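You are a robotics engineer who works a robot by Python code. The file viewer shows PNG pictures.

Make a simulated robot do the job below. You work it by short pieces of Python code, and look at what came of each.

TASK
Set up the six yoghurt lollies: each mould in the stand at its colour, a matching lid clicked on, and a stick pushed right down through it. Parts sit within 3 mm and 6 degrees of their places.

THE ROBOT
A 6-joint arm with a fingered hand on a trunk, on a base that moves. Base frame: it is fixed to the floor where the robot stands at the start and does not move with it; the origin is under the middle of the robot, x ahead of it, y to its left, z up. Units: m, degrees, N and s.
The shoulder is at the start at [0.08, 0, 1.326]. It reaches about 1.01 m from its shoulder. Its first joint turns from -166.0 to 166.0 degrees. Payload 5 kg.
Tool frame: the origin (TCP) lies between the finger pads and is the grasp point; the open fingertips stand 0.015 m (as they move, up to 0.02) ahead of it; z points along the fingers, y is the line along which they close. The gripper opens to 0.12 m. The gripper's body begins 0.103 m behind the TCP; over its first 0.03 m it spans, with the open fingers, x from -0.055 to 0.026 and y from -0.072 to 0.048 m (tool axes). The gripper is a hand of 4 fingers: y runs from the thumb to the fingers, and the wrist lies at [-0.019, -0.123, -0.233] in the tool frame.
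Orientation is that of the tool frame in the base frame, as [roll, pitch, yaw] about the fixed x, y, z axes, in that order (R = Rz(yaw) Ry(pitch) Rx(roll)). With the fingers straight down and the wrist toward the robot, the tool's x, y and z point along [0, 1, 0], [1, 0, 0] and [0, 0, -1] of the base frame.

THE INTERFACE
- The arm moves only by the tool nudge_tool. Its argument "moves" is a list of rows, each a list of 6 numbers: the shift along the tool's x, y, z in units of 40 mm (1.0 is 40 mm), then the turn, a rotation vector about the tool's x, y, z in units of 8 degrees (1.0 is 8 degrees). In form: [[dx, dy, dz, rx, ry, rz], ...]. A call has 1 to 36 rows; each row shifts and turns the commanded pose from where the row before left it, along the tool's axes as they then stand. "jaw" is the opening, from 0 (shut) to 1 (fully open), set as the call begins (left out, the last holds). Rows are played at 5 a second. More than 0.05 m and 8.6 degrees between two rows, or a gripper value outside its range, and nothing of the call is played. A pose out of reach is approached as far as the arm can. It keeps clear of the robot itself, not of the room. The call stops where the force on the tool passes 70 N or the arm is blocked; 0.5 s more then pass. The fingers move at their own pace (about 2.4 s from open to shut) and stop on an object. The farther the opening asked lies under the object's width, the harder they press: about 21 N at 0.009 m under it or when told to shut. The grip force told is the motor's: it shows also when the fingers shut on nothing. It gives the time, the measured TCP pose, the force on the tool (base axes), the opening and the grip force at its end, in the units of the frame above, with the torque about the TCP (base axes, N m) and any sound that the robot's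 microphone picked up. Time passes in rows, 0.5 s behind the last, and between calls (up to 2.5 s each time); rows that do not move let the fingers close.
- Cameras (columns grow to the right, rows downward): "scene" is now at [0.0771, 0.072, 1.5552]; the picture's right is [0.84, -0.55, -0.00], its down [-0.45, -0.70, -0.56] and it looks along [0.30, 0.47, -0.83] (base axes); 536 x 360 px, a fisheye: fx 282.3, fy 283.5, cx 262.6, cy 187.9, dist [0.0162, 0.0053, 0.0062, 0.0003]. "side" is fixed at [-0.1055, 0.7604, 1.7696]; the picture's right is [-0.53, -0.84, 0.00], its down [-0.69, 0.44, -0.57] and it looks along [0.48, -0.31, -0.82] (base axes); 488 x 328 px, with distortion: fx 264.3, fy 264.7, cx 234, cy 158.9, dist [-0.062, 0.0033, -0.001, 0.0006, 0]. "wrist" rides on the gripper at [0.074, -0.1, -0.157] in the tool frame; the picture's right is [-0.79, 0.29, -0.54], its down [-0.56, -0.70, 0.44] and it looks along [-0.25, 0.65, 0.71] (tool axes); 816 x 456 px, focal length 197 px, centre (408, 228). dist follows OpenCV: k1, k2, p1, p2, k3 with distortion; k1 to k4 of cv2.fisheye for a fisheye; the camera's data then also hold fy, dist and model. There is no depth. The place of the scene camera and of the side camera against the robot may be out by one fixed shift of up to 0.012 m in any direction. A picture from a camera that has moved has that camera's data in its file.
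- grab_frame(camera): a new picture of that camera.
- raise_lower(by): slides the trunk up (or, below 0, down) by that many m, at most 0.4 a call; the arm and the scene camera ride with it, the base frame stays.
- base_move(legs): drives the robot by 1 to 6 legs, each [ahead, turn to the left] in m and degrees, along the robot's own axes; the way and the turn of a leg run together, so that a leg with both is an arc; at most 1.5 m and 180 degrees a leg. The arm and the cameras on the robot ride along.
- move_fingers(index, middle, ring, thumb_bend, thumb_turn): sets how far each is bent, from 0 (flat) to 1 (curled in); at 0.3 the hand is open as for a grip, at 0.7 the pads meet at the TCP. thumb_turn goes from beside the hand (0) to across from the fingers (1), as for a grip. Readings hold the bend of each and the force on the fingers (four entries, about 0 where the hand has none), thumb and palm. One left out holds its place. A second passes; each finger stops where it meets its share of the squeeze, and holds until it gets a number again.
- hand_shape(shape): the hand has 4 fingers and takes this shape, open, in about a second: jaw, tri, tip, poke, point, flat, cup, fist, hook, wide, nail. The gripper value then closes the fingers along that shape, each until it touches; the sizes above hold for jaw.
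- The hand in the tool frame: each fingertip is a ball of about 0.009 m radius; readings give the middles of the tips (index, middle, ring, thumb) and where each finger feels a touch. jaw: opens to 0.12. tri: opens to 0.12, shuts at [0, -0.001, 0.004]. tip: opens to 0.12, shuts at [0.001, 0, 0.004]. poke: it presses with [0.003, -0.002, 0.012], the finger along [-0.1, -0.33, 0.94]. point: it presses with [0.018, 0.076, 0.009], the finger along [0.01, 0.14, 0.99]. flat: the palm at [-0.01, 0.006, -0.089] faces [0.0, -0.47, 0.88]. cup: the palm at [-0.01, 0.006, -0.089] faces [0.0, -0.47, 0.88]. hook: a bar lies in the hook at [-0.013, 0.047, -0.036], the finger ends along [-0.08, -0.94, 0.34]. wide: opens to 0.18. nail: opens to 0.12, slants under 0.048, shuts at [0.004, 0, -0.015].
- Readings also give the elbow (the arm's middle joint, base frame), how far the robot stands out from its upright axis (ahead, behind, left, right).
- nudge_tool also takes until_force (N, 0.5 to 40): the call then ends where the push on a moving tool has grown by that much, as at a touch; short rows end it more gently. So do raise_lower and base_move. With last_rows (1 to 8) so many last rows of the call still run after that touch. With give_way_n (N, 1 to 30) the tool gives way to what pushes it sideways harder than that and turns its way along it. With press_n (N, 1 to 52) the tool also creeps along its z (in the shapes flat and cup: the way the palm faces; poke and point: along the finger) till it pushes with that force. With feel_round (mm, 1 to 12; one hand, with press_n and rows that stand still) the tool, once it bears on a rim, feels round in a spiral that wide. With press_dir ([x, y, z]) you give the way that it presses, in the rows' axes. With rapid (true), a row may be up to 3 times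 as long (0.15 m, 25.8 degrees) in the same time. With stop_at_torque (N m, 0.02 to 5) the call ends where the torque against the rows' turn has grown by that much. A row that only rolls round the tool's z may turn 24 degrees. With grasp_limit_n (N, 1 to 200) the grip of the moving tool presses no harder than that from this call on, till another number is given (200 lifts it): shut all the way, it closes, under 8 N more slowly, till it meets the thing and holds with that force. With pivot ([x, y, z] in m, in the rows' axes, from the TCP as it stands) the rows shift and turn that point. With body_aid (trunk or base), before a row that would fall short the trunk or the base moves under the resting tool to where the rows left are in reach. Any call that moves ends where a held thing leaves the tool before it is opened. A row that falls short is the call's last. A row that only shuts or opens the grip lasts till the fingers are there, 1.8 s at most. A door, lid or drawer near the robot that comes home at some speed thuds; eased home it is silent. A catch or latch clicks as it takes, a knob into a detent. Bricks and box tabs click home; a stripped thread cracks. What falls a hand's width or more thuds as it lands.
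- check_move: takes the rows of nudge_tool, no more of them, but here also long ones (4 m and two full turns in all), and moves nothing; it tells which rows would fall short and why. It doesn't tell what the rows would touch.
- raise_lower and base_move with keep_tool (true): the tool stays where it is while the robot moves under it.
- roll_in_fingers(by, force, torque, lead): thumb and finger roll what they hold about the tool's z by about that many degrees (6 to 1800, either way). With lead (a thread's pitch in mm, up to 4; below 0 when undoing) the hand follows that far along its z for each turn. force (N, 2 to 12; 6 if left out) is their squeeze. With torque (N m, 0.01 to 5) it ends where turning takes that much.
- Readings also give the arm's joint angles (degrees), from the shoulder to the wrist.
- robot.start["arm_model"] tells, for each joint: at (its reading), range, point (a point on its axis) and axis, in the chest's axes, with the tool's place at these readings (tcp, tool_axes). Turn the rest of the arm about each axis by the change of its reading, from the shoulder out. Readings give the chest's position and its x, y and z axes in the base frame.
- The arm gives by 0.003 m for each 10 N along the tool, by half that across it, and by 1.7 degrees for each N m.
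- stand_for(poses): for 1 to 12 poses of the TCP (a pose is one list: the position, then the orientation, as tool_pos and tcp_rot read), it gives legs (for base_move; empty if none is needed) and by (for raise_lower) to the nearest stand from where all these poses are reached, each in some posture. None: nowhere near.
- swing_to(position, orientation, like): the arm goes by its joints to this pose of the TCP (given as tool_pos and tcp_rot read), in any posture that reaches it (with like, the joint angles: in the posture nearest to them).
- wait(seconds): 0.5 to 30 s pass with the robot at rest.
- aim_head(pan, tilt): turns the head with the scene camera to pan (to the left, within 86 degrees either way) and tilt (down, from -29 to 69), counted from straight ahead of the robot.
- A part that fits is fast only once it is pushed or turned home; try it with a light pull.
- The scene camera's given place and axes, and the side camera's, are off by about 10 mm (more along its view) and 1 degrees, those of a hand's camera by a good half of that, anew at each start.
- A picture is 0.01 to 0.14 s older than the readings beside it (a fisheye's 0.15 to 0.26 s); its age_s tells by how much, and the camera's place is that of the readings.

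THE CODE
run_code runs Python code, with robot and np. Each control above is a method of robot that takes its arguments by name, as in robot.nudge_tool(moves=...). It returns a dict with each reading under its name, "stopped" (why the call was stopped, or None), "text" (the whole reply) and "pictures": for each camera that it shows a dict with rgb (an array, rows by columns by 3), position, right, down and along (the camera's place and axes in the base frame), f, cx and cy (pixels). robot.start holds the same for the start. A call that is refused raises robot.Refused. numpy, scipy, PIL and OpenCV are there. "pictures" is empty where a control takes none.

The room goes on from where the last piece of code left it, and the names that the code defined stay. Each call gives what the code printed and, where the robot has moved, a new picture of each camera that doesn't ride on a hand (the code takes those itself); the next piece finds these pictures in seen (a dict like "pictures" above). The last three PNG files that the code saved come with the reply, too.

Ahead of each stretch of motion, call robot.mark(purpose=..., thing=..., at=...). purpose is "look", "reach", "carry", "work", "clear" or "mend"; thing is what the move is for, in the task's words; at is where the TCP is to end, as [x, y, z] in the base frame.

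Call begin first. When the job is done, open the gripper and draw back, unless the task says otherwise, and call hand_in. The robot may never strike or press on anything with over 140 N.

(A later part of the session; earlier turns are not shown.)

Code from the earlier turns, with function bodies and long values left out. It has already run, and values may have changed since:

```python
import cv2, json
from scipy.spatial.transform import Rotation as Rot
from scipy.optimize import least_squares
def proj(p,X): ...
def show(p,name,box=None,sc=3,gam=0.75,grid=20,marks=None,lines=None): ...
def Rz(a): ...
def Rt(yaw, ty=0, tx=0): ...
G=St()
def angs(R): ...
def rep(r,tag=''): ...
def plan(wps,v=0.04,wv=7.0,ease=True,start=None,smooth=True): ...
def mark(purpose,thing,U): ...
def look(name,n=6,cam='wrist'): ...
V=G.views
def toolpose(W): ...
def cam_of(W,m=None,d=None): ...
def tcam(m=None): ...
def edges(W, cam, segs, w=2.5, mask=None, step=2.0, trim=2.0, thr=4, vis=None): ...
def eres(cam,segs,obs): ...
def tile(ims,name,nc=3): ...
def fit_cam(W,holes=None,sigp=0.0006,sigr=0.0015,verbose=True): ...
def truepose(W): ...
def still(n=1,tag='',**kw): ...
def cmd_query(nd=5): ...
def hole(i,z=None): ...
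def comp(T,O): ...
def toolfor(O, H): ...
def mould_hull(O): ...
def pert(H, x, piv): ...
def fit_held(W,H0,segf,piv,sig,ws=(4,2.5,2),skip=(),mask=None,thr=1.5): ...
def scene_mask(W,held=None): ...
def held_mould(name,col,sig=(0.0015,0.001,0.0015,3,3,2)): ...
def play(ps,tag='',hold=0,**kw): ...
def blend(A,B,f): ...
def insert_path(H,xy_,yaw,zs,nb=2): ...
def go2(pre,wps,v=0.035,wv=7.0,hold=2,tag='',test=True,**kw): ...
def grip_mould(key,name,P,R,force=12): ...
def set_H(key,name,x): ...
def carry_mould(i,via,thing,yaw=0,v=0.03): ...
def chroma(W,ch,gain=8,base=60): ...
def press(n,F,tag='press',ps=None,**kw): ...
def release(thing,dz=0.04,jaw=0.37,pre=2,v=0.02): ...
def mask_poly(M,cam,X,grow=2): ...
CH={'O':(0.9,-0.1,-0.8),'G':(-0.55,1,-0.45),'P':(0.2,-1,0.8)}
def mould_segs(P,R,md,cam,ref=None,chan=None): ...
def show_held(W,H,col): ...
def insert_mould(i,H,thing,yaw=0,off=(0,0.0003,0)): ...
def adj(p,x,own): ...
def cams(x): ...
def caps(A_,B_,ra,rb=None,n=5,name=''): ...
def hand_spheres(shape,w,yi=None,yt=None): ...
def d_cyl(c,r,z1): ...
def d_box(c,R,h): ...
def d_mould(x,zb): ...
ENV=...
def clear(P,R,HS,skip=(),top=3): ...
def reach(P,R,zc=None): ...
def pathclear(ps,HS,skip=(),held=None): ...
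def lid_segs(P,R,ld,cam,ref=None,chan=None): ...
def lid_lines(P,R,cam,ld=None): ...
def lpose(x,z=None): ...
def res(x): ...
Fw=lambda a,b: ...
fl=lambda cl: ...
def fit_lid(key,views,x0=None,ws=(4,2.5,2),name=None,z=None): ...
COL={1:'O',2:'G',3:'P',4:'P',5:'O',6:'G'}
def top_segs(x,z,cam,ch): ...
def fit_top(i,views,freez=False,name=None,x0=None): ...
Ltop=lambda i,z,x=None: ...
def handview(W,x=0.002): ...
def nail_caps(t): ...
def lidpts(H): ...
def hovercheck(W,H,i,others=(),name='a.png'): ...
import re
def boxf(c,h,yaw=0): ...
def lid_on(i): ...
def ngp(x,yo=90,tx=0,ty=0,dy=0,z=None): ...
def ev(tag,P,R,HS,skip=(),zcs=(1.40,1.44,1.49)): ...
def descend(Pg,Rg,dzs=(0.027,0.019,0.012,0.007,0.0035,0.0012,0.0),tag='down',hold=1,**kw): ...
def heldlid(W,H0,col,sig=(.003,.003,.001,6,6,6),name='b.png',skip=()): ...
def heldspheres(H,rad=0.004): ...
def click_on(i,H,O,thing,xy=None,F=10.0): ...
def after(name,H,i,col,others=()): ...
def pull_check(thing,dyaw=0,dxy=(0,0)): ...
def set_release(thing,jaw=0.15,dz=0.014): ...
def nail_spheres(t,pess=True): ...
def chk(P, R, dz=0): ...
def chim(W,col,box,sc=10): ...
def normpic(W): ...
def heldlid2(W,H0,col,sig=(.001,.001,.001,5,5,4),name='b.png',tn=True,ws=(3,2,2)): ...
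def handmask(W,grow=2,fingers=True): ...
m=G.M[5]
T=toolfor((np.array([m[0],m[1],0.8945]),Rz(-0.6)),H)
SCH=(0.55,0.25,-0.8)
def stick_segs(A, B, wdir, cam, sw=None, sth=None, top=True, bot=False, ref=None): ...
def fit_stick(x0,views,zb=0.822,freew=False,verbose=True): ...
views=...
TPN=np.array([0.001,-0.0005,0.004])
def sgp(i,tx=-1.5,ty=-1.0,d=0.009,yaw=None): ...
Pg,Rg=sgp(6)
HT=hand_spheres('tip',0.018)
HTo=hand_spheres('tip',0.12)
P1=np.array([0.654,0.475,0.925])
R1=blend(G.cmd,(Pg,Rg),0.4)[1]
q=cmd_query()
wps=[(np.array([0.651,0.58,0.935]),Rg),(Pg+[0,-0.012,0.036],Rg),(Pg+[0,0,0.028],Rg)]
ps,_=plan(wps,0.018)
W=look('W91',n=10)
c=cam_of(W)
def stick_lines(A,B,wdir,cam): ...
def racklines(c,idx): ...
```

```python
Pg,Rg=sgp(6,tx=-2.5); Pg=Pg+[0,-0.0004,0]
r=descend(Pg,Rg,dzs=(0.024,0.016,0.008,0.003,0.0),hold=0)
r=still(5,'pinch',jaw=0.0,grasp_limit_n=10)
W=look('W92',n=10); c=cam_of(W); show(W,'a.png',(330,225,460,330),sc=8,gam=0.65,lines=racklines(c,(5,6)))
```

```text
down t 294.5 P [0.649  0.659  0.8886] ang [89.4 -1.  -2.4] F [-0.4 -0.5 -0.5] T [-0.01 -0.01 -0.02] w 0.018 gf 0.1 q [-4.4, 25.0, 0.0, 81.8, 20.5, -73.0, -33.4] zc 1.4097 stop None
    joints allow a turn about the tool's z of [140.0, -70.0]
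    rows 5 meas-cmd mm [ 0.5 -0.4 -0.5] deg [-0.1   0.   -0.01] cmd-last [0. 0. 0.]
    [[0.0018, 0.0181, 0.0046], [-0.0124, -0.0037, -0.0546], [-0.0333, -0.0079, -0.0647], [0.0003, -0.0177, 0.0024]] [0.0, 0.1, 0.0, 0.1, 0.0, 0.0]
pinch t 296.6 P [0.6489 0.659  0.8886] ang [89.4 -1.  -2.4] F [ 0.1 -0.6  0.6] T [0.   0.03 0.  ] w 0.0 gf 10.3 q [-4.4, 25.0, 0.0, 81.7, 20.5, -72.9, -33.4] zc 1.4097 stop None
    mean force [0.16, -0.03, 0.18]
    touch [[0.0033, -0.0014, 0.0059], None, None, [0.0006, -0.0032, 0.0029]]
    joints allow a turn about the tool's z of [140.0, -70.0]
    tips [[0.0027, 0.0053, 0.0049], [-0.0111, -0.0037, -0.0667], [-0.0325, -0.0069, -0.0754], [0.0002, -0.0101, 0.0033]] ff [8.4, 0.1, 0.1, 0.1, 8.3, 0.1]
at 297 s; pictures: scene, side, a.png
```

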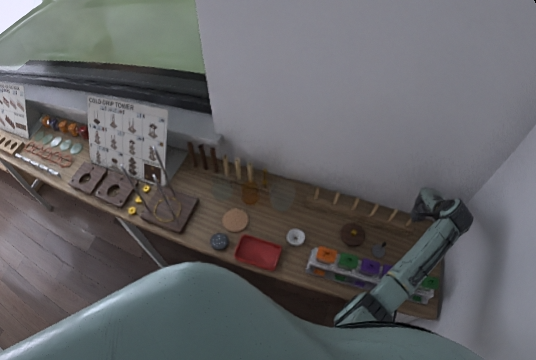

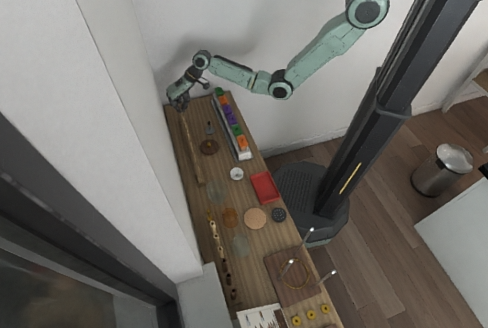

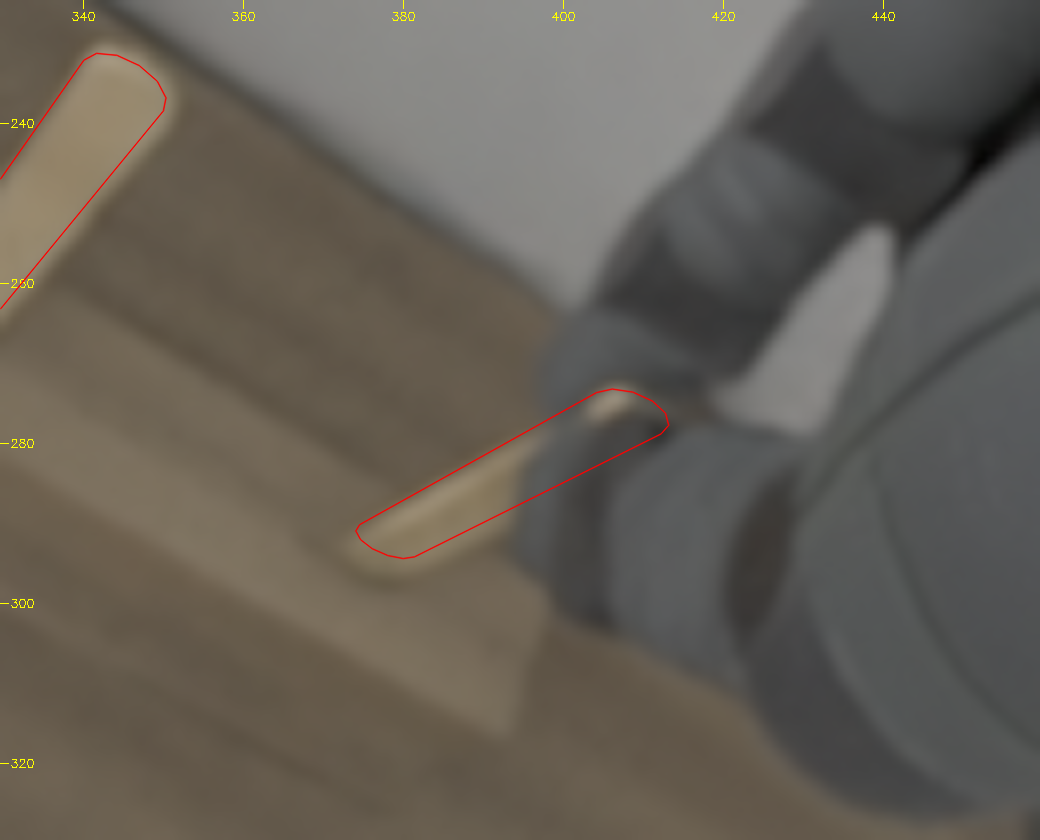

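```python
P,R=G.cmd
mark('carry','stick',(hole(6)[0],hole(6)[1],0.92))
r=play([(P+[-0.02*dz,-0.0003,dz],R) for dz in (0.004,0.011,0.019,0.028,0.036,0.04)],'lift',hold=1); print(r['fingertips'],r['finger forces'])
W=look('W93',n=12); c=cam_of(W); show(W,'a.png',(330,235,450,335),sc=9,gam=0.65)
C=look('C93',n=12,cam='scene'); S=look('S93',n=12,cam='side')
def cropc(C,cam,X,h=22,sc=16,**kw):
    q=proj(cam,X)[0]; return show(C,None,(q[0]-h,q[1]-h,q[0]+h,q[1]+h),sc=sc,gam=0.7,**kw)
X=G.cmd[0]-[0,0,0.055]
tile([cropc(C,C,X),cropc(S,S,X)],'b.png',2)
```

```text
lift t 298.3 P [0.6476 0.6599 0.9288] ang [89.5 -1.  -2.3] F [-0.2  0.3  0.1] T [-0.02  0.01  0.  ] w 0.0 gf 10.5 q [-4.5, 26.3, 0.0, 86.4, 19.9, -78.5, -31.3] zc 1.4097 stop None
    touch [[0.002, -0.0012, 0.0035], None, None, [0.0019, -0.0028, 0.0037]]
    joints allow a turn about the tool's z of [150.0, -80.0]
    rows 7 meas-cmd mm [-0.1  0.8 -0.3] deg [-0.2   0.    0.08] cmd-last [0. 0. 0.]
[[0.0041, 0.0051, 0.0049], [-0.0114, -0.0034, -0.069], [-0.0326, -0.0055, -0.0768], [0.0002, -0.0101, 0.0033]] [8.5, 0.0, 0.0, 0.1, 8.4, 0.0]
at 298 s; pictures: scene, side, a.png, b.png
```

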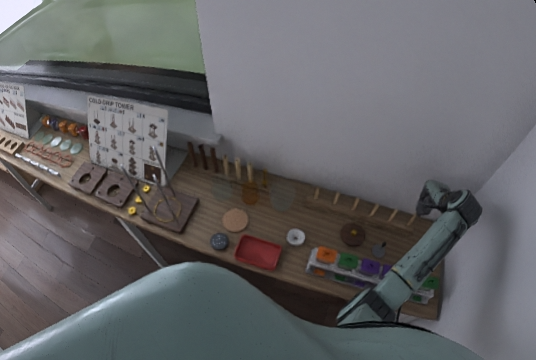

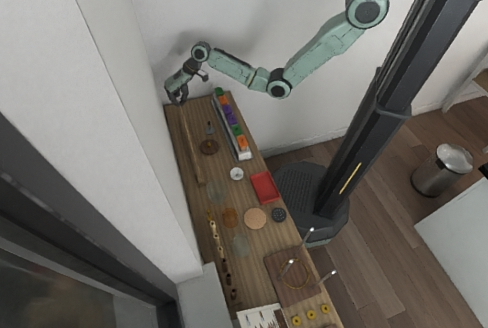

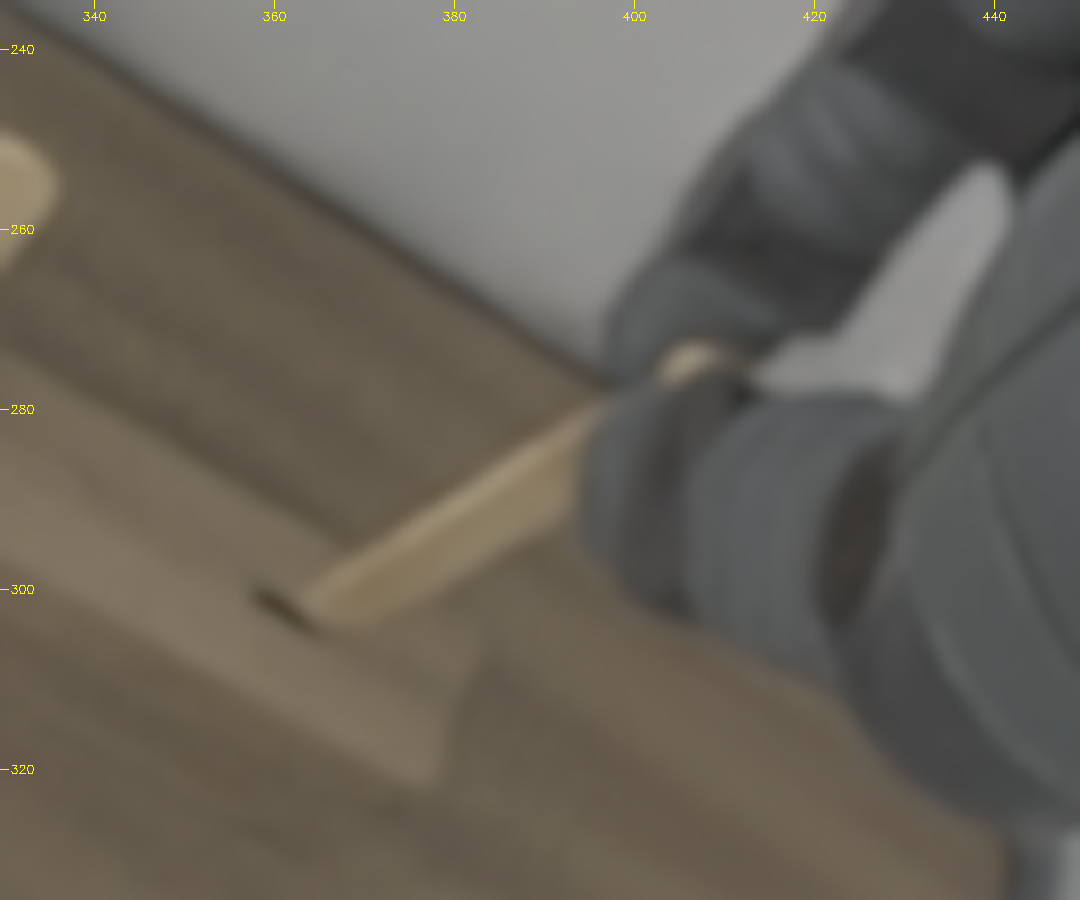

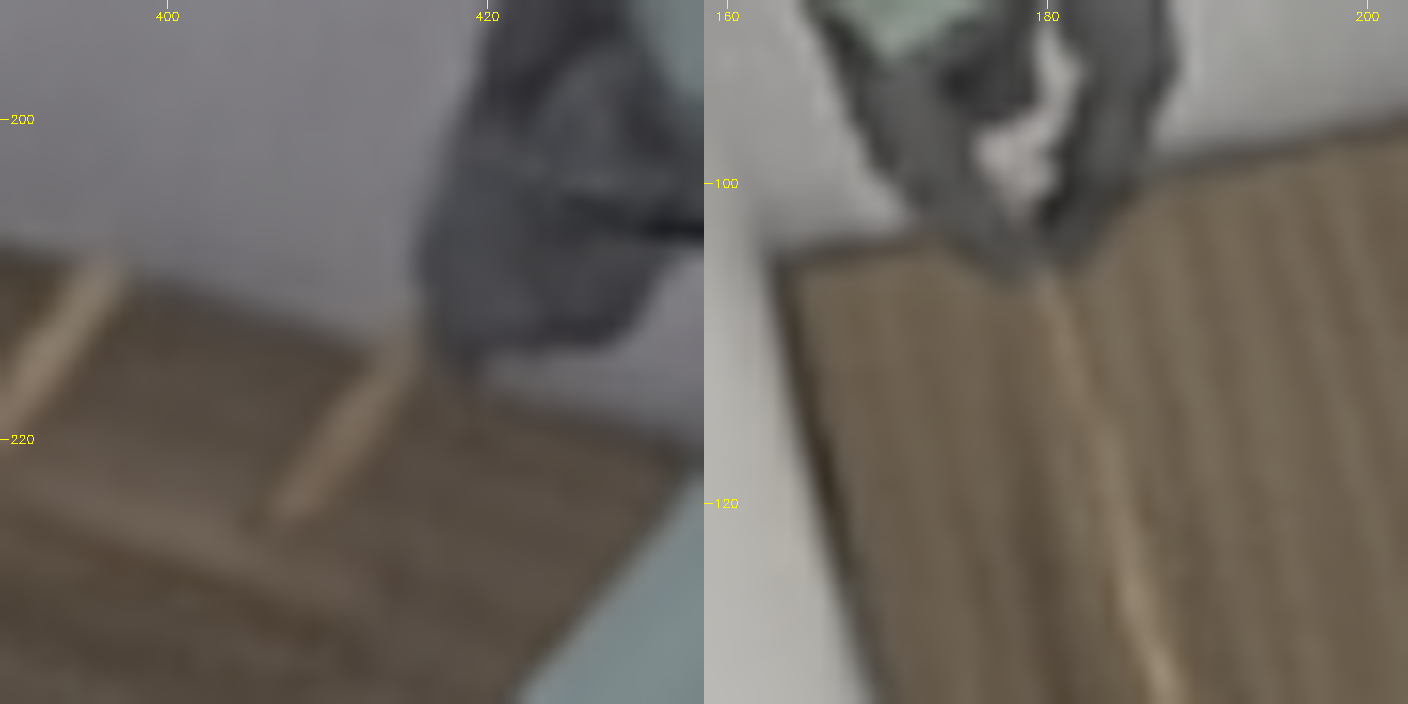

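```python
G.sth=0.0013; G.sw=0.0047; G.SL=0.098
def sframe(x):
    # x: pinch x,y; top z; tilt about tool x; tilt about tool y; yaw; length. Stick frame: origin top end, X width, Z up
    Rm=Rot.from_rotvec(np.radians([x[3],x[4],0])).as_matrix()@Rz(x[5]); ax=Rm[:,2]; A=np.array([x[0],x[1],0.004])+ax*(x[2]-0.004)/ax[2]
    return A,A+ax*x[6],Rm
def fit_hstick(W,x0,sig,name='a.png',ws=(4,2.5,2),mask=None):
    c=tcam(); x=np.array(x0,float); M=handmask(W,2,False) if mask is None else mask; sig=np.array(sig)
    def sg(x):
        A,B,Rm=sframe(x); return stick_segs(A,B,Rm[:,0],c,top=False,bot=True,ref=np.array([0,0,0.04]))
    for w in ws:
        ob=edges(W,c,sg(x),w=w,mask=M,thr=1.0,step=1.2)
        f=lambda x:np.r_[eres(c,sg(x),ob)*np.array([2.0 if o[0]==2 else 0.6 for o in ob])/0.4,(x-x0)/sig]
        o=least_squares(f,x,x_scale=sig,loss='soft_l1',f_scale=1.5); x=o.x
    A,B,Rm=sframe(x); print('stick',np.round(x,4),'tip',B,'n',[sum(o_[0]==k for o_ in ob) for k in range(3)],'sd',np.round(np.sqrt(np.diag(np.linalg.inv(o.jac.T@o.jac))),4))
    if name: show(W,name,(340,255,430,330),sc=12,gam=0.65,lines=stick_lines(A,B,Rm[:,0],c),marks=[o_[1] for o_ in ob])
    return x
def sH(x):  # held frame: origin at the lower tip, axes as the table's when the stick hangs plumb
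    A,B,Rm=sframe(x); return B,Rm@np.diag([-1.,1,-1])
W=V['W93']
x0=np.array([0.0012,-0.0021,-0.0055,4,0,-8,0.098]); sig=[.0008,.0005,.0007,6,6,6,1e-5]
for L in (0.093,0.097,0.101):
    x0[6]=L; x=fit_hstick(W,x0,sig); O=comp(toolpose(W),sH(x)); print('   world tip',O[0],np.round(np.degrees(Rot.from_matrix(O[1]).as_rotvec()),1))
```

```text
stick [ 0.0016 -0.002  -0.0055  6.1863 -0.1329 -4.1246  0.093 ] tip [ 0.0015 -0.011   0.087 ] n [19, 26, 2] sd [0.0004 0.0005 0.0007 0.4222 0.4787 2.7149 0.    ]
   world tip [0.6478 0.6533 0.8408] [-3.9 -1.   3.5]
stick [ 0.0016 -0.002  -0.0055  5.0535 -0.892  -3.078   0.097 ] tip [ 0.0003 -0.0097  0.0911] n [19, 26, 2] sd [0.0004 0.0005 0.0007 0.3927 0.4505 2.8463 0.    ]
   world tip [0.649  0.6547 0.8367] [-2.8 -1.8  2.5]
stick [ 0.0016 -0.002  -0.0055  4.0303 -1.5924 -2.0707  0.101 ] tip [-0.0009 -0.0085  0.0952] n [19, 27, 2] sd [0.0004 0.0005 0.0007 0.3679 0.4227 2.977  0.    ]
   world tip [0.6503 0.6562 0.8327] [-1.7 -2.6  1.5]
at 298 s; pictures: a.png
```

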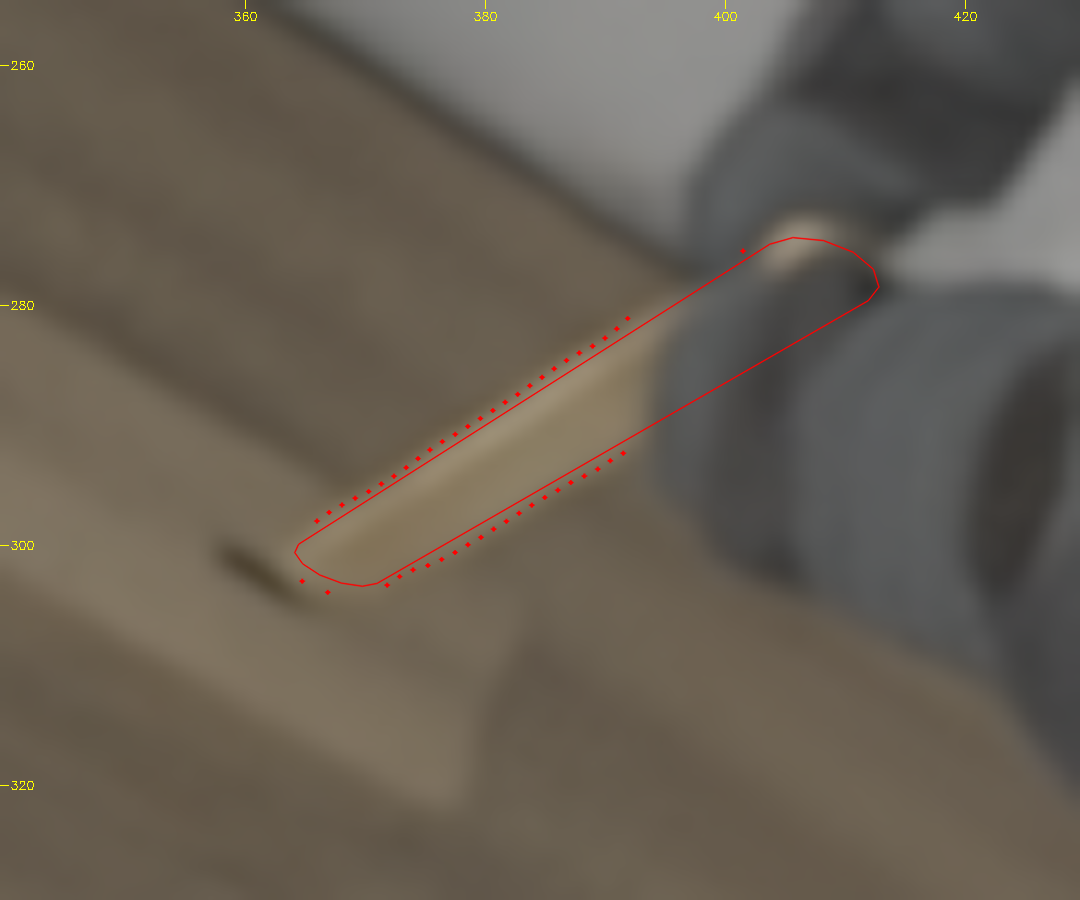

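```python
vs=views+['W91']; wdir=Rz(G.psi)[:,0]; data=[]
for i in range(1,7):
    xx=G.S[i]; A=xx[:3]; B=np.array([xx[3],xx[4],0.822])
    for n in vs:
        c=cam_of(V[n]); S_=stick_segs(A,B,wdir,c,top=False,ref=(A+B)/2); ob=edges(V[n],c,S_,w=2.5,mask=handmask(V[n],3),thr=1.2,step=3)
        e=eres(c,S_,ob); k=np.array([o[0] for o in ob])
        if len(ob)>12 and min((k==0).sum(),(k==1).sum())>5:
            S0=stick_segs(A,B,wdir,c,sw=1e-6,sth=0,top=False,ref=(A+B)/2); e=eres(c,S0,ob); px=abs(np.median(e[k==0])-np.median(e[k==1]))
            S1=stick_segs(A,B,wdir,c,sw=0.005,sth=0,top=False,ref=(A+B)/2); S2=stick_segs(A,B,wdir,c,sw=0.005,sth=0.001,top=False,ref=(A+B)/2)
            e1=eres(c,S1,ob); e2=eres(c,S2,ob); d=np.median(e[k==0])-np.median(e[k==1]); d1=np.median(e1[k==0])-np.median(e1[k==1]); d2=np.median(e2[k==0])-np.median(e2[k==1])
            data.append((abs(d-d1)/5,abs(d1-d2),px))
D=np.array(data); print(len(D))
for cols in (2,3):
    A_=np.c_[D[:,:2],np.ones(len(D))][:,:cols]; o=least_squares(lambda p:A_@p-D[:,2],[5,1,0][:cols],loss='soft_l1',f_scale=0.2); print(o.x,np.std(o.fun))
```

```text
95
[4.8957 0.6512] 0.4104741546129244
[ 4.9971  0.6386 -0.1821] 0.38410337142570833
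at 298 s; pictures: none, as the robot has not moved
```

```python
G.sw,G.sth=0.005,0.0009
def widthres(W,c,A,B,wd,M):
    S_=stick_segs(A,B,wd,c,top=False,ref=(A+B)/2); out=[]
    for ch in (SCH,(0.5,0.5,0.3)):
        for s_ in S_: s_[2]['chan']=ch
        ob=edges(W,c,S_,w=2.5,mask=M,thr=1.0,step=1.5); e=eres(c,S_,ob); k=np.array([o[0] for o in ob])
        a,b=proj(c,[S_[0][0],S_[0][1]]); t=(b-a)/np.linalg.norm(b-a); sgn=np.sign((proj(c,S_[1][0])[0]-a)@[-t[1],t[0]])
        out.append(round(sgn*(np.median(e[k==1])-np.median(e[k==0])),2))
    return out
for n,i in (('W91',6),('W91',5),('W92',6),('W92',5),('W93',5)):
    xx=G.S[i]; print(n,i,'excess px',widthres(V[n],cam_of(V[n]),xx[:3],np.array([xx[3],xx[4],0.822]),wdir,handmask(V[n],2,False)))
for yaw in (0,-5,-10):
    A,B,Rm=sframe([0.0016,-0.002,-0.0055,6.1,-0.1,yaw,0.093]); print(yaw,widthres(V['W93'],tcam(),A,B,Rm[:,0],handmask(V['W93'],2,False)))
```

```text
W91 6 excess px [np.float64(0.68), np.float64(0.61)]
W91 5 excess px [np.float64(0.48), np.float64(0.56)]
W92 6 excess px [np.float64(0.03), np.float64(-0.16)]
W92 5 excess px [np.float64(0.27), np.float64(0.44)]
W93 5 excess px [np.float64(0.39), np.float64(0.58)]
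0 [np.float64(-0.2), np.float64(-0.38)]
-5 [np.float64(0.21), np.float64(-0.02)]
-10 [np.float64(0.67), np.float64(0.41)]
at 298 s; pictures: none, as the robot has not moved
```

```python
G.sw,G.sth,G.SL=0.005,0.0013,0.0935
x0=np.array([0.0016,-0.0021,-0.0055,6,0,-9.5,G.SL]); G.ssig=[.0008,.0005,.0007,5,5,2.5,1e-5]
xs=fit_hstick(V['W93'],x0,G.ssig,name=None); G.xs_=xs; H=sH(xs); G.H=H
def stickspheres(x):
    A,B,Rm=sframe(x); X=np.array([A+(B-A)*t+Rm[:,0]*o for t in np.linspace(0.02,0.98,16) for o in(-0.003,0.003)]); return X,np.full(len(X),0.002),['stick']*len(X)
m=(G.M[6]+np.r_[hole(6)[:2],G.psi])/2; del ENV['stick6']
T=toolfor((np.array([m[0],m[1],0.894]),Rz(m[2])),H); print(T[0],angs(T[1]),chk(*T),chk(T[0]-[0,0,0.075],T[1]))
wps=[(np.array([0.662,0.615,0.957]),blend(G.cmd,T,0.25)[1]),(np.array([0.705,0.51,0.992]),blend(G.cmd,T,0.85)[1]),(T[0]+[-0.003,0.010,0.008],T[1]),T]
ps,_=plan(wps,0.028); HT=hand_spheres('tip',0.0); print(pathclear(ps,HT)); print(pathclear(ps,stickspheres(xs)))
go2(0,wps,v=0.028,hold=2,tag='carry'); print(G.r['fingertips'],G.r['finger forces'])
W=look('W94',n=12); x2=fit_hstick(W,xs,[.0003,.0003,.0003,3,3,1,1e-5],name='b.png')
show(W,'a.png',(315,250,425,350),sc=10,gam=0.65)
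```

```text
stick [ 0.0018 -0.0021 -0.0055  5.9621 -0.5215 -8.7717  0.0935] tip [ 0.0011 -0.0108  0.0875] n [19, 27, 2] sd [0.0004 0.0005 0.0007 0.4145 0.4866 1.7545 0.    ]
Traceback (most recent call last):
  File "code141", line 6, in <module>
    m=(G.M[6]+np.r_[hole(6)[:2],G.psi])/2; del ENV['stick6']
                    ~~~~^^^
  File "code27", line 16, in hole
    return sframe(G.st)((i-3.5)*G.st[3],0,G.st[6] if z is None else z)
           ~~~~~~~~~~~~^^^^^^^^^^^^^^^^^^^^^^^^^^^^^^^^^^^^^^^^^^^^^^^
TypeError: 'tuple' object is not callable
at 298 s; pictures: none, as the robot has not moved
```

```python
import linecache
stkframe=sframe
defs={}
for k in range(1,142):
    L=linecache.getlines('code%d'%k)
    for j,l in enumerate(L):
        if l.startswith('def sframe') or l.startswith('sframe='): print(k,''.join(L[j:j+4]))
        mm=re.match(r'def (\w+)',l)
        if mm: defs.setdefault(mm.group(1),[]).append(k)
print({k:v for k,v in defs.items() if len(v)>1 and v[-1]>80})
```

```text
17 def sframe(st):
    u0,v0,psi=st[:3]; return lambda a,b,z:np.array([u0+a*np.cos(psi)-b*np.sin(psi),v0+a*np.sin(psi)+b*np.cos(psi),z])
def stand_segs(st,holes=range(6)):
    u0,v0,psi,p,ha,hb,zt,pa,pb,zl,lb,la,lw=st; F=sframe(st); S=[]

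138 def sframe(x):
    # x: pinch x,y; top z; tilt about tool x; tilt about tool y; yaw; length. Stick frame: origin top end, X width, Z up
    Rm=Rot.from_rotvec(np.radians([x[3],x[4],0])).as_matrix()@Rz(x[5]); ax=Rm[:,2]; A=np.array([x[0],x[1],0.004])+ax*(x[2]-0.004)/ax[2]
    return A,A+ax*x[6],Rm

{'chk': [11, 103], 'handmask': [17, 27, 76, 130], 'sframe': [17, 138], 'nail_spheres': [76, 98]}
at 298 s; pictures: none, as the robot has not moved
```

```python
def sframe(st):
    u0,v0,psi=st[:3]; return lambda a,b,z:np.array([u0+a*np.cos(psi)-b*np.sin(psi),v0+a*np.sin(psi)+b*np.cos(psi),z])
def fit_hstick(W,x0,sig,name='a.png',ws=(4,2.5,2),mask=None):
    c=tcam(); x0=np.array(x0,float); x=x0.copy(); M=handmask(W,2,False) if mask is None else mask; sig=np.array(sig)
    def sg(x):
        A,B,Rm=stkframe(x); return stick_segs(A,B,Rm[:,0],c,top=False,bot=True,ref=np.array([0,0,0.04]))
    for w in ws:
        ob=edges(W,c,sg(x),w=w,mask=M,thr=1.0,step=1.2)
        f=lambda x:np.r_[eres(c,sg(x),ob)*np.array([2.0 if o[0]==2 else 0.6 for o in ob])/0.4,(x-x0)/sig]
        o=least_squares(f,x,x_scale=sig,loss='soft_l1',f_scale=1.5); x=o.x
    A,B,Rm=stkframe(x); print('stick',np.round(x,4),'tip',B,'n',[sum(o_[0]==k for o_ in ob) for k in range(3)])
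    if name: show(W,name,(340,255,430,330),sc=12,gam=0.65,lines=stick_lines(A,B,Rm[:,0],c),marks=[o_[1] for o_ in ob])
    return x
def sH(x):
    A,B,Rm=stkframe(x); return B,Rm@np.diag([-1.,1,-1])
def stickspheres(x):
    A,B,Rm=stkframe(x); X=np.array([A+(B-A)*t+Rm[:,0]*o for t in np.linspace(0.02,0.98,16) for o in(-0.003,0.003)]); return X,np.full(len(X),0.002),['stick']*len(X)
print(hole(6))
m=(G.M[6]+np.r_[hole(6)[:2],G.psi])/2; del ENV['stick6']
T=toolfor((np.array([m[0],m[1],0.894]),Rz(m[2])),H); print(T[0],angs(T[1]),chk(*T),chk(T[0]-[0,0,0.075],T[1]))
wps=[(np.array([0.662,0.615,0.957]),blend(G.cmd,T,0.25)[1]),(np.array([0.705,0.51,0.992]),blend(G.cmd,T,0.85)[1]),(T[0]+[-0.003,0.010,0.008],T[1]),T]
ps,_=plan(wps,0.028); HT=hand_spheres('tip',0.0); pc=pathclear(ps,HT); print(pc); pc2=pathclear(ps,stickspheres(xs)); print(pc2); assert pc[0][0]>8 and pc2[0][0]>4
go2(0,wps,v=0.028,hold=2,tag='carry'); print(G.r['fingertips'],G.r['finger forces'])
W=look('W94',n=12); x2=fit_hstick(W,xs,[.0003,.0003,.0003,3,3,1,1e-5],name='b.png')
show(W,'a.png',(315,250,425,350),sc=10,gam=0.65)
```

```text
[0.7241 0.4466 0.8401]
[0.7267 0.4476 0.9821] [80.4897  0.5205 -5.9622] ok ok
[(40.1, 'wallB', 'index', 0), (44.4, 'wallR', 'palm', 10), (63.2, 'stick5', 'index', 0), (81.5, 'col6', 'thumb', 10), (86.0, 'lid6', 'thumb', 10)]
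[(7.2, 'col6', 'stick', 10), (11.7, 'lid6', 'stick', 10), (16.7, 'm6', 'stick', 10), (29.4, 'rack', 'stick', 0), (36.0, 'lid5', 'stick', 8)]
carry t 301.1 P [0.7258 0.4453 0.9817] ang [80.6  0.2 -5.8] F [-0.6  0.3 -0.7] T [ 0.01 -0.02  0.  ] w 0.0 gf 9.9 q [20.3, 13.7, 0.0, 114.4, 31.1, -96.0, -36.4] zc 1.4097 stop None
    mean force [0.37, -0.53, -0.77]
    touch [[0.0018, -0.0004, 0.005], None, None, [0.0015, -0.0035, 0.0043]]
    joints allow a turn about the tool's z of [110.0, -40.0]
    rows 13 meas-cmd mm [-0.9 -2.3 -0.4] deg [-0.21 -0.29  0.11] cmd-last [0. 0. 0.]
[[0.0024, 0.0052, 0.0048], [-0.0122, -0.0023, -0.0696], [-0.0334, -0.0049, -0.0791], [0.0002, -0.0101, 0.0033]] [8.3, 0.0, 0.1, 0.1, 8.4, 0.0]
stick [ 0.0018 -0.0021 -0.0055  7.0863 -0.8701 -8.6538  0.0935] tip [ 0.0006 -0.0124  0.0873] n [19, 27, 2]
at 301 s; pictures: scene, side, b.png, a.png
```

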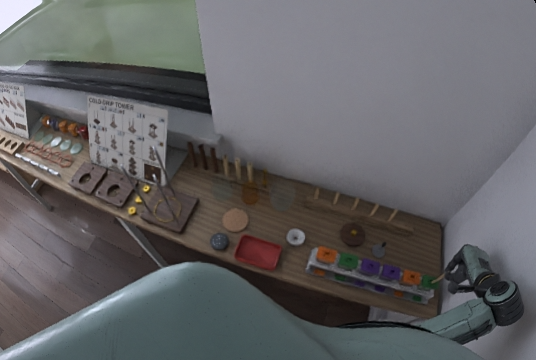

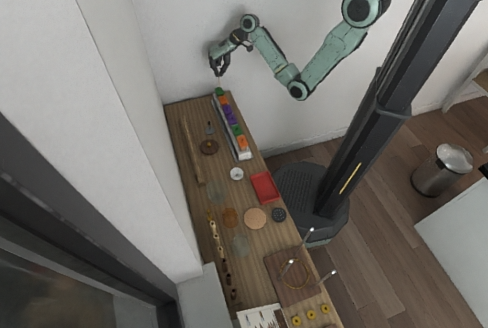

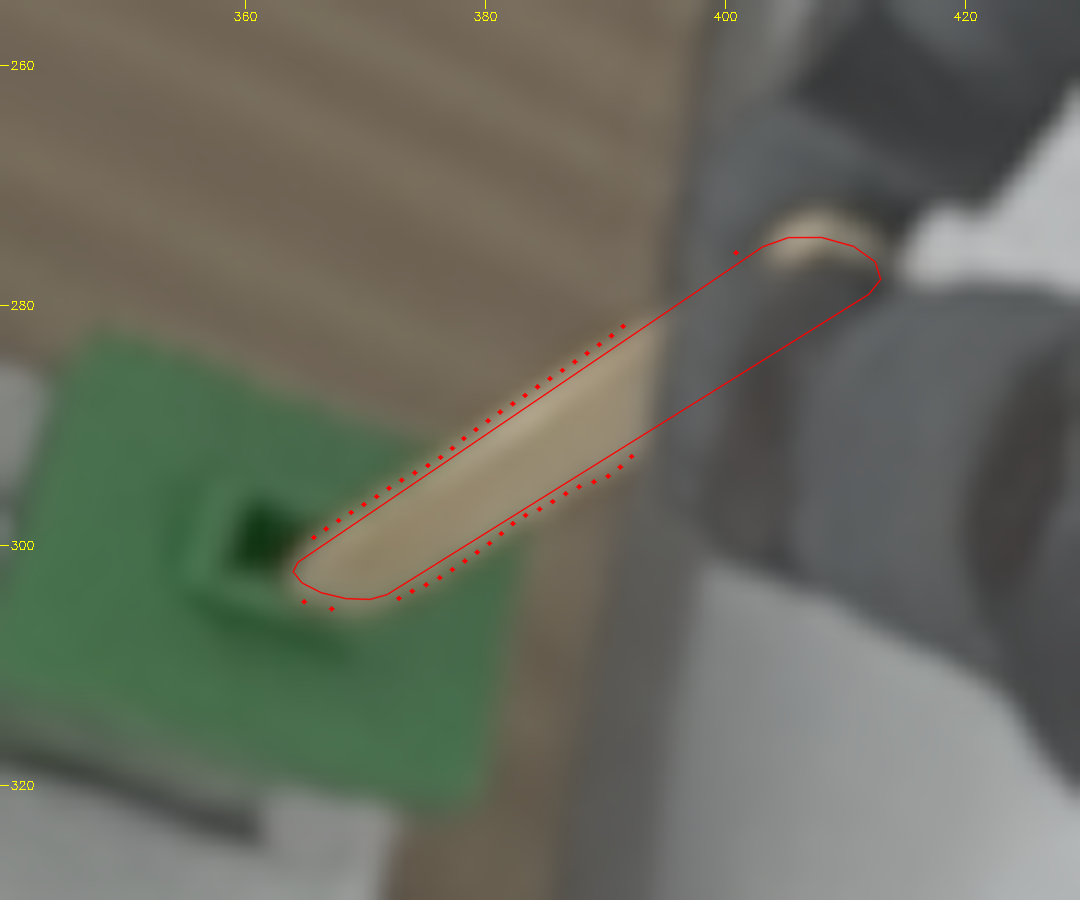

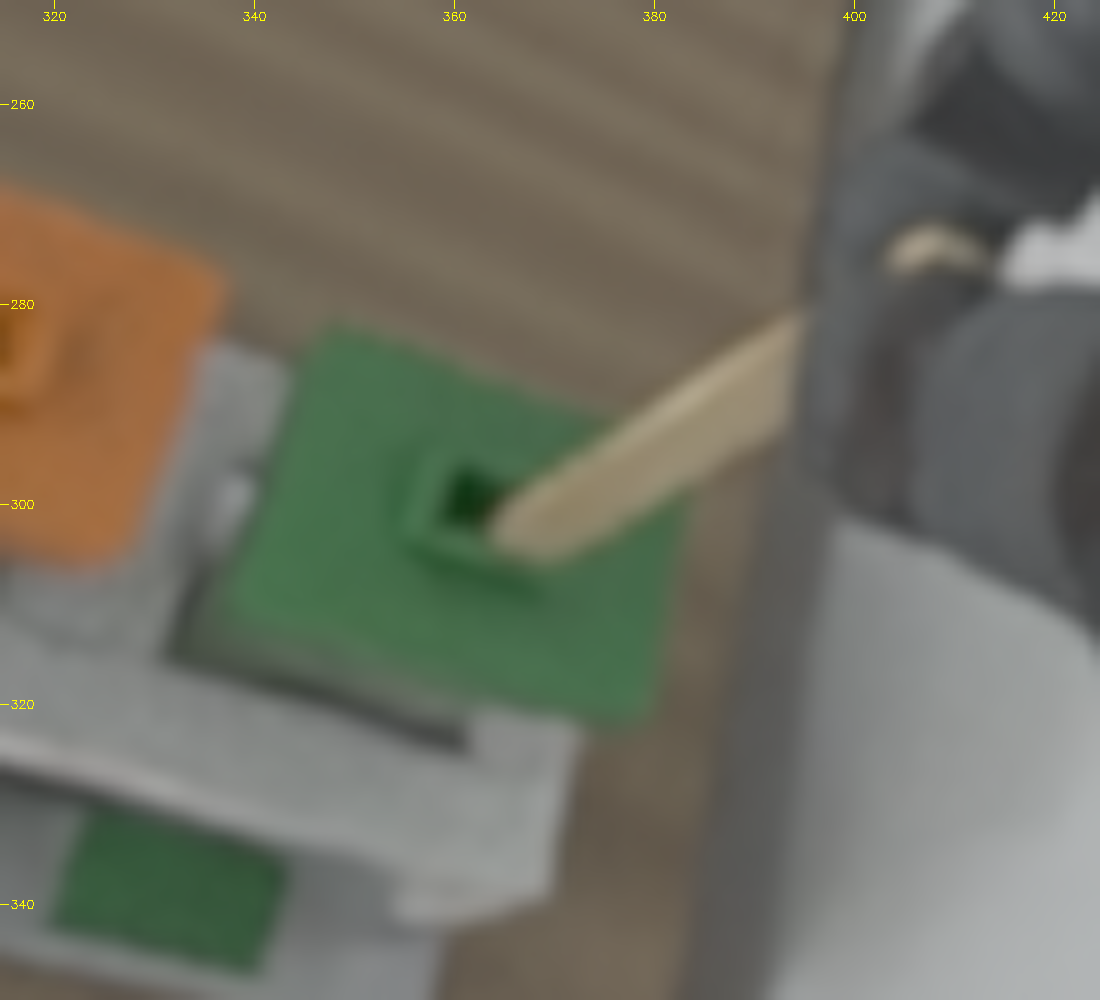

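```python
def stickmask(W,x,grow=3):
    M=handmask(W,1); A,B,Rm=stkframe(x); q=stick_lines(A,B,Rm[:,0],tcam())[0]; M2=np.zeros_like(M); cv2.fillPoly(M2,[np.round(q).astype(np.int32)],255)
    return np.maximum(M,cv2.dilate(M2,np.ones((2*grow+1,)*2,np.uint8)))
def fit_lid_m(W,i,M,z=None,free=False):
    z=G.lidz if z is None else z; x=np.r_[G.M[i][:3],z]; c=cam_of(W); ch=CH[COL[i]]
    for w in (3.5,2.5,2):
        ref=lpose(x[:3],x[3]); Sg=lid_segs(*ref,G.ld,c,chan=ch); ob=[o for o in edges(W,c,Sg,w=w,mask=M,thr=2,step=1.2) if Sg[o[0]][2]['k']!='tn']
        f=lambda x:np.r_[eres(c,lid_segs(*lpose(x[:3],x[3]),G.ld,c,ref,ch),ob)/0.5,(x[3]-z)/(0.002 if free else 1e-5)]
        o=least_squares(f,x,x_scale=[1e-3,1e-3,1,1e-3],loss='cauchy'); x=o.x
    return x,ob
def stickcheck(W,xs,i,name='a.png'):
    M=stickmask(W,xs); scene_mask(W); W['mask']=np.maximum(W['mask'],M); fit_cam(W); c=cam_of(W)
    xl,ob=fit_lid_m(W,i,M); O=comp(truepose(W),sH(xs)); A,B,Rm=stkframe(xs)
    print('lid',np.round(xl,4),'off hole',np.round((xl[:2]-hole(i)[:2])*1000,1),'| tip',O[0],'rot',np.round(np.degrees(Rot.from_matrix(O[1]).as_rotvec()),1),'tip-lid mm',np.round((O[0][:2]-xl[:2])*1000,1),'true-cmd',np.round((truepose(W)[0]-W['cmd'][0])*1000,1))
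    q=proj(c,np.r_[xl[:2],G.lidz+0.0045])[0]
    if name: show(W,name,(q[0]-42,q[1]-38,q[0]+58,q[1]+38),sc=11,gam=0.65,lines=lid_lines(*lpose(xl[:3],xl[3]),c)+stick_lines(A,B,Rm[:,0],tcam()),marks=[o[1] for o in ob])
    return xl,O
xs=x2; xl,O=stickcheck(V['W94'],xs,6)
```

```text
cam fit n 131 rms 0.22 d [ 0.4 -0.3  0.4 -0.4  0.6  0.8]
lid [0.7258 0.4482 0.6652 0.8822] off hole [1.7 1.6] | tip [0.7254 0.442  0.8946] rot [-1.4 -0.4 -0.7] tip-lid mm [-0.4 -6.2] true-cmd [ 0.2 -2.2  0.5]
at 301 s; pictures: a.png
```

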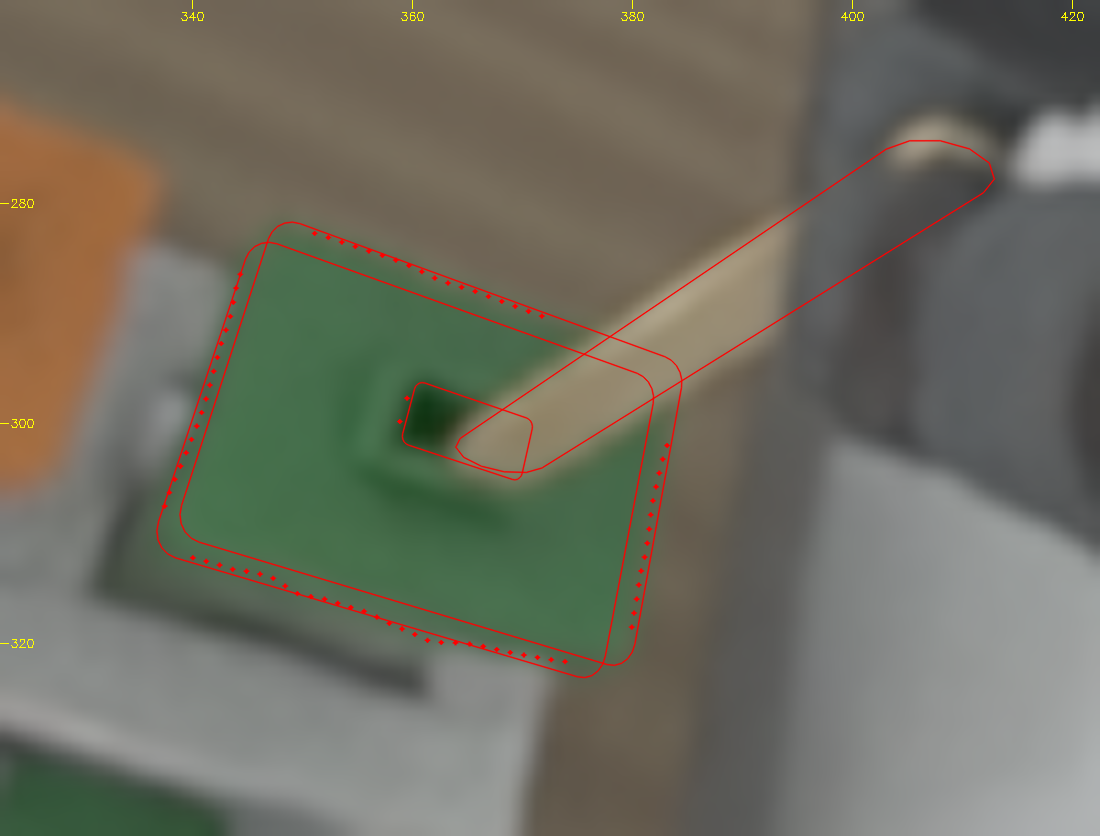

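```python
H=sH(xs); Oc=comp(G.cmd,H); err=O[0]-Oc[0]
tgt=xl[:2]-0.5*err[:2]; ps=insert_path(H,tgt,0.0,[0.8925,0.8905,0.889],nb=2)
r=play(ps,'align',hold=1)
W=look('W95',n=12); xs=fit_hstick(W,xs,[.0003,.0003,.0003,3,3,1,1e-5],name='b.png'); xl,O=stickcheck(W,xs,6)
```

```text
align t 302.1 P [0.7261 0.4496 0.9785] ang [81.5  0.9 -6.9] F [-0.4  0.  -0.2] T [ 0.01 -0.01 -0.03] w 0.0 gf 9.7 q [20.5, 13.6, 0.0, 113.1, 32.7, -94.6, -37.3] zc 1.4097 stop None
    touch [[0.0024, -0.0001, 0.0039], None, None, [0.0016, -0.0025, 0.0044]]
    joints allow a turn about the tool's z of [110.0, -50.0]
    rows 4 meas-cmd mm [-1.5 -1.1  1.4] deg [-0.18  0.06  0.1 ] cmd-last [0. 0. 0.]
stick [ 0.0019 -0.0021 -0.0055  7.3615 -1.7404 -8.2778  0.0935] tip [-0.0007 -0.0128  0.0872] n [19, 26, 2]
cam fit n 136 rms 0.20 d [ 0.3 -0.8 -0.3 -0.6 -0.   0.3]
lid [0.7256 0.4484 1.7116 0.8822] off hole [1.6 1.8] | tip [0.7255 0.4482 0.8901] rot [-0.7 -0.7 -0.3] tip-lid mm [-0.1 -0.2] true-cmd [-1.  -0.3  1. ]
at 302 s; pictures: scene, side, b.png, a.png
```

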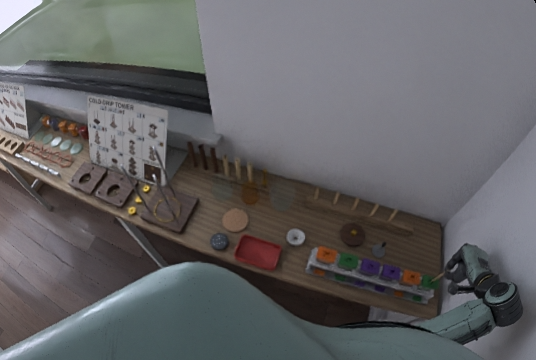

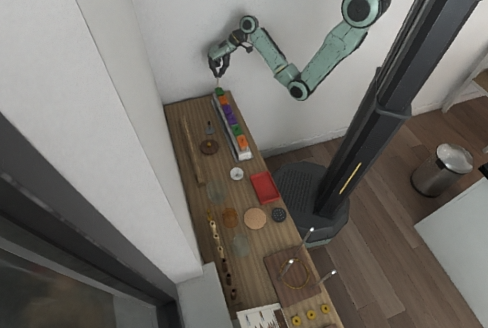

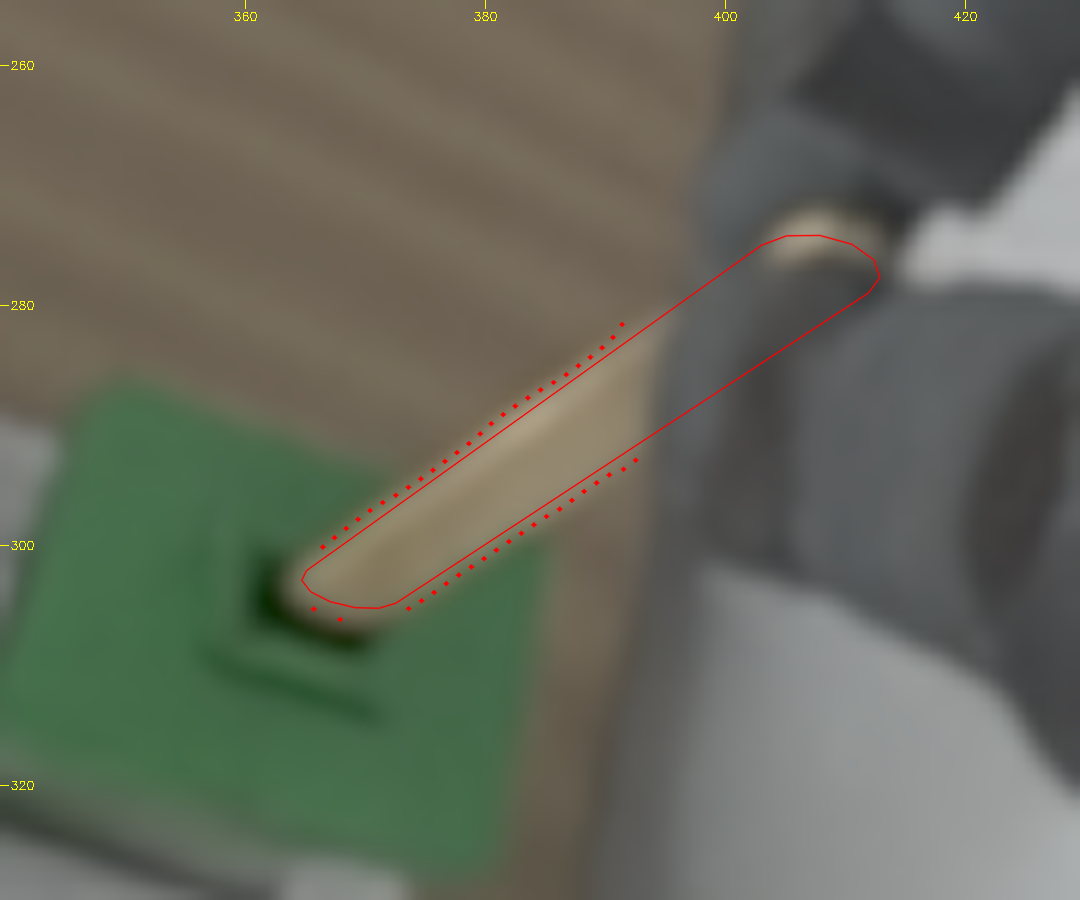

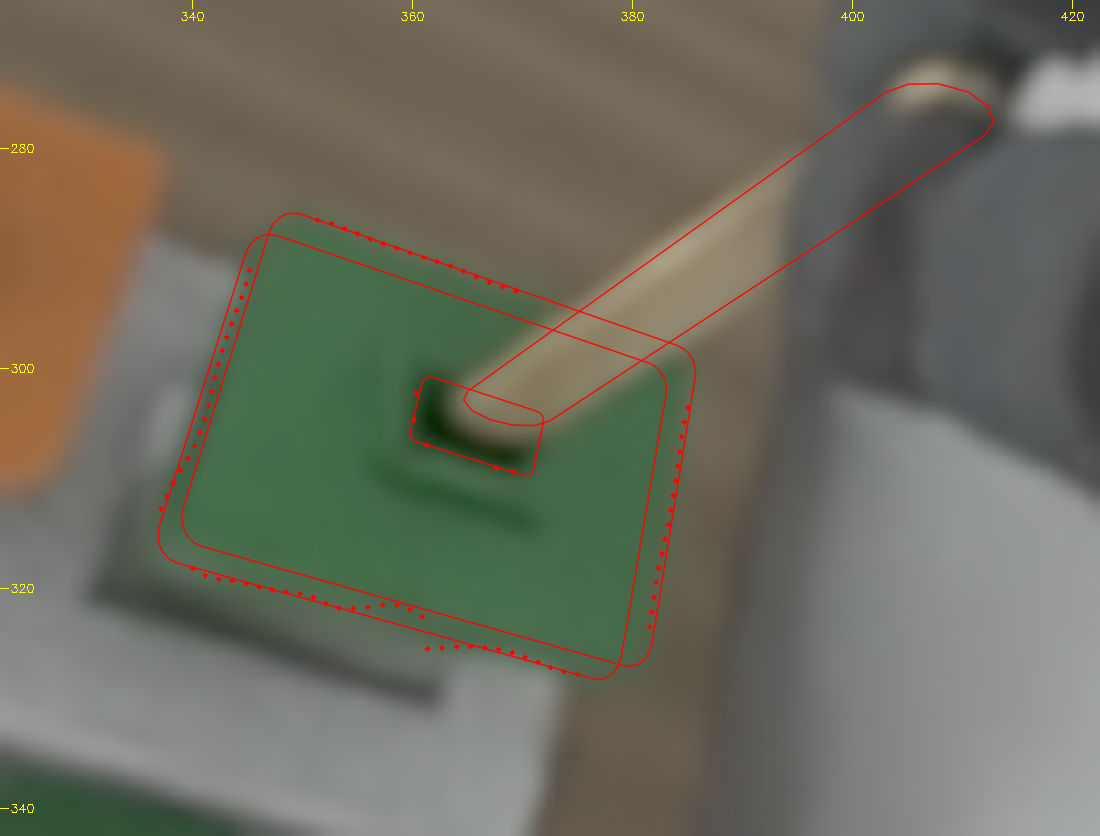

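```python
H=sH(xs); P,R=G.cmd
mark('work','stick',(P[0],P[1],0.92))
ps=[(P+[0,0,-dz],R) for dz in (0.003,0.006,0.009,0.012,0.016,0.020,0.025)]
r=play(ps,'insert',hold=2,until_force=4); print(r['fingertips'],r['finger forces'])
W=look('W96',n=12); A,B,Rm=stkframe(xs); show(W,'a.png',(335,255,435,335),sc=11,gam=0.65,lines=stick_lines(A,B,Rm[:,0],tcam()))
```

```text
insert t 304.1 P [0.7293 0.451  0.9513] ang [81.5  0.9 -6.9] F [-0.3 -0.3 -0.7] T [-0.01  0.02  0.02] w 0.0 gf 10.1 q [20.6, 12.1, 0.0, 110.3, 32.6, -91.1, -39.7] zc 1.4097 stop None
    mean force [-0.39, -0.08, -0.12]
    touch [[0.0016, -0.0011, 0.0038], None, None, [0.0014, -0.0035, 0.0037]]
    joints allow a turn about the tool's z of [110.0, -50.0]
    rows 9 meas-cmd mm [ 1.7  0.3 -0.8] deg [-0.18  0.06  0.1 ] cmd-last [0. 0. 0.]
[[0.0024, 0.0052, 0.0048], [-0.0122, -0.0023, -0.0696], [-0.0334, -0.0049, -0.0791], [0.0008, -0.0094, 0.0031]] [9.0, 0.0, 0.1, 0.0, 9.0, 0.0]
at 304 s; pictures: scene, side, a.png
```

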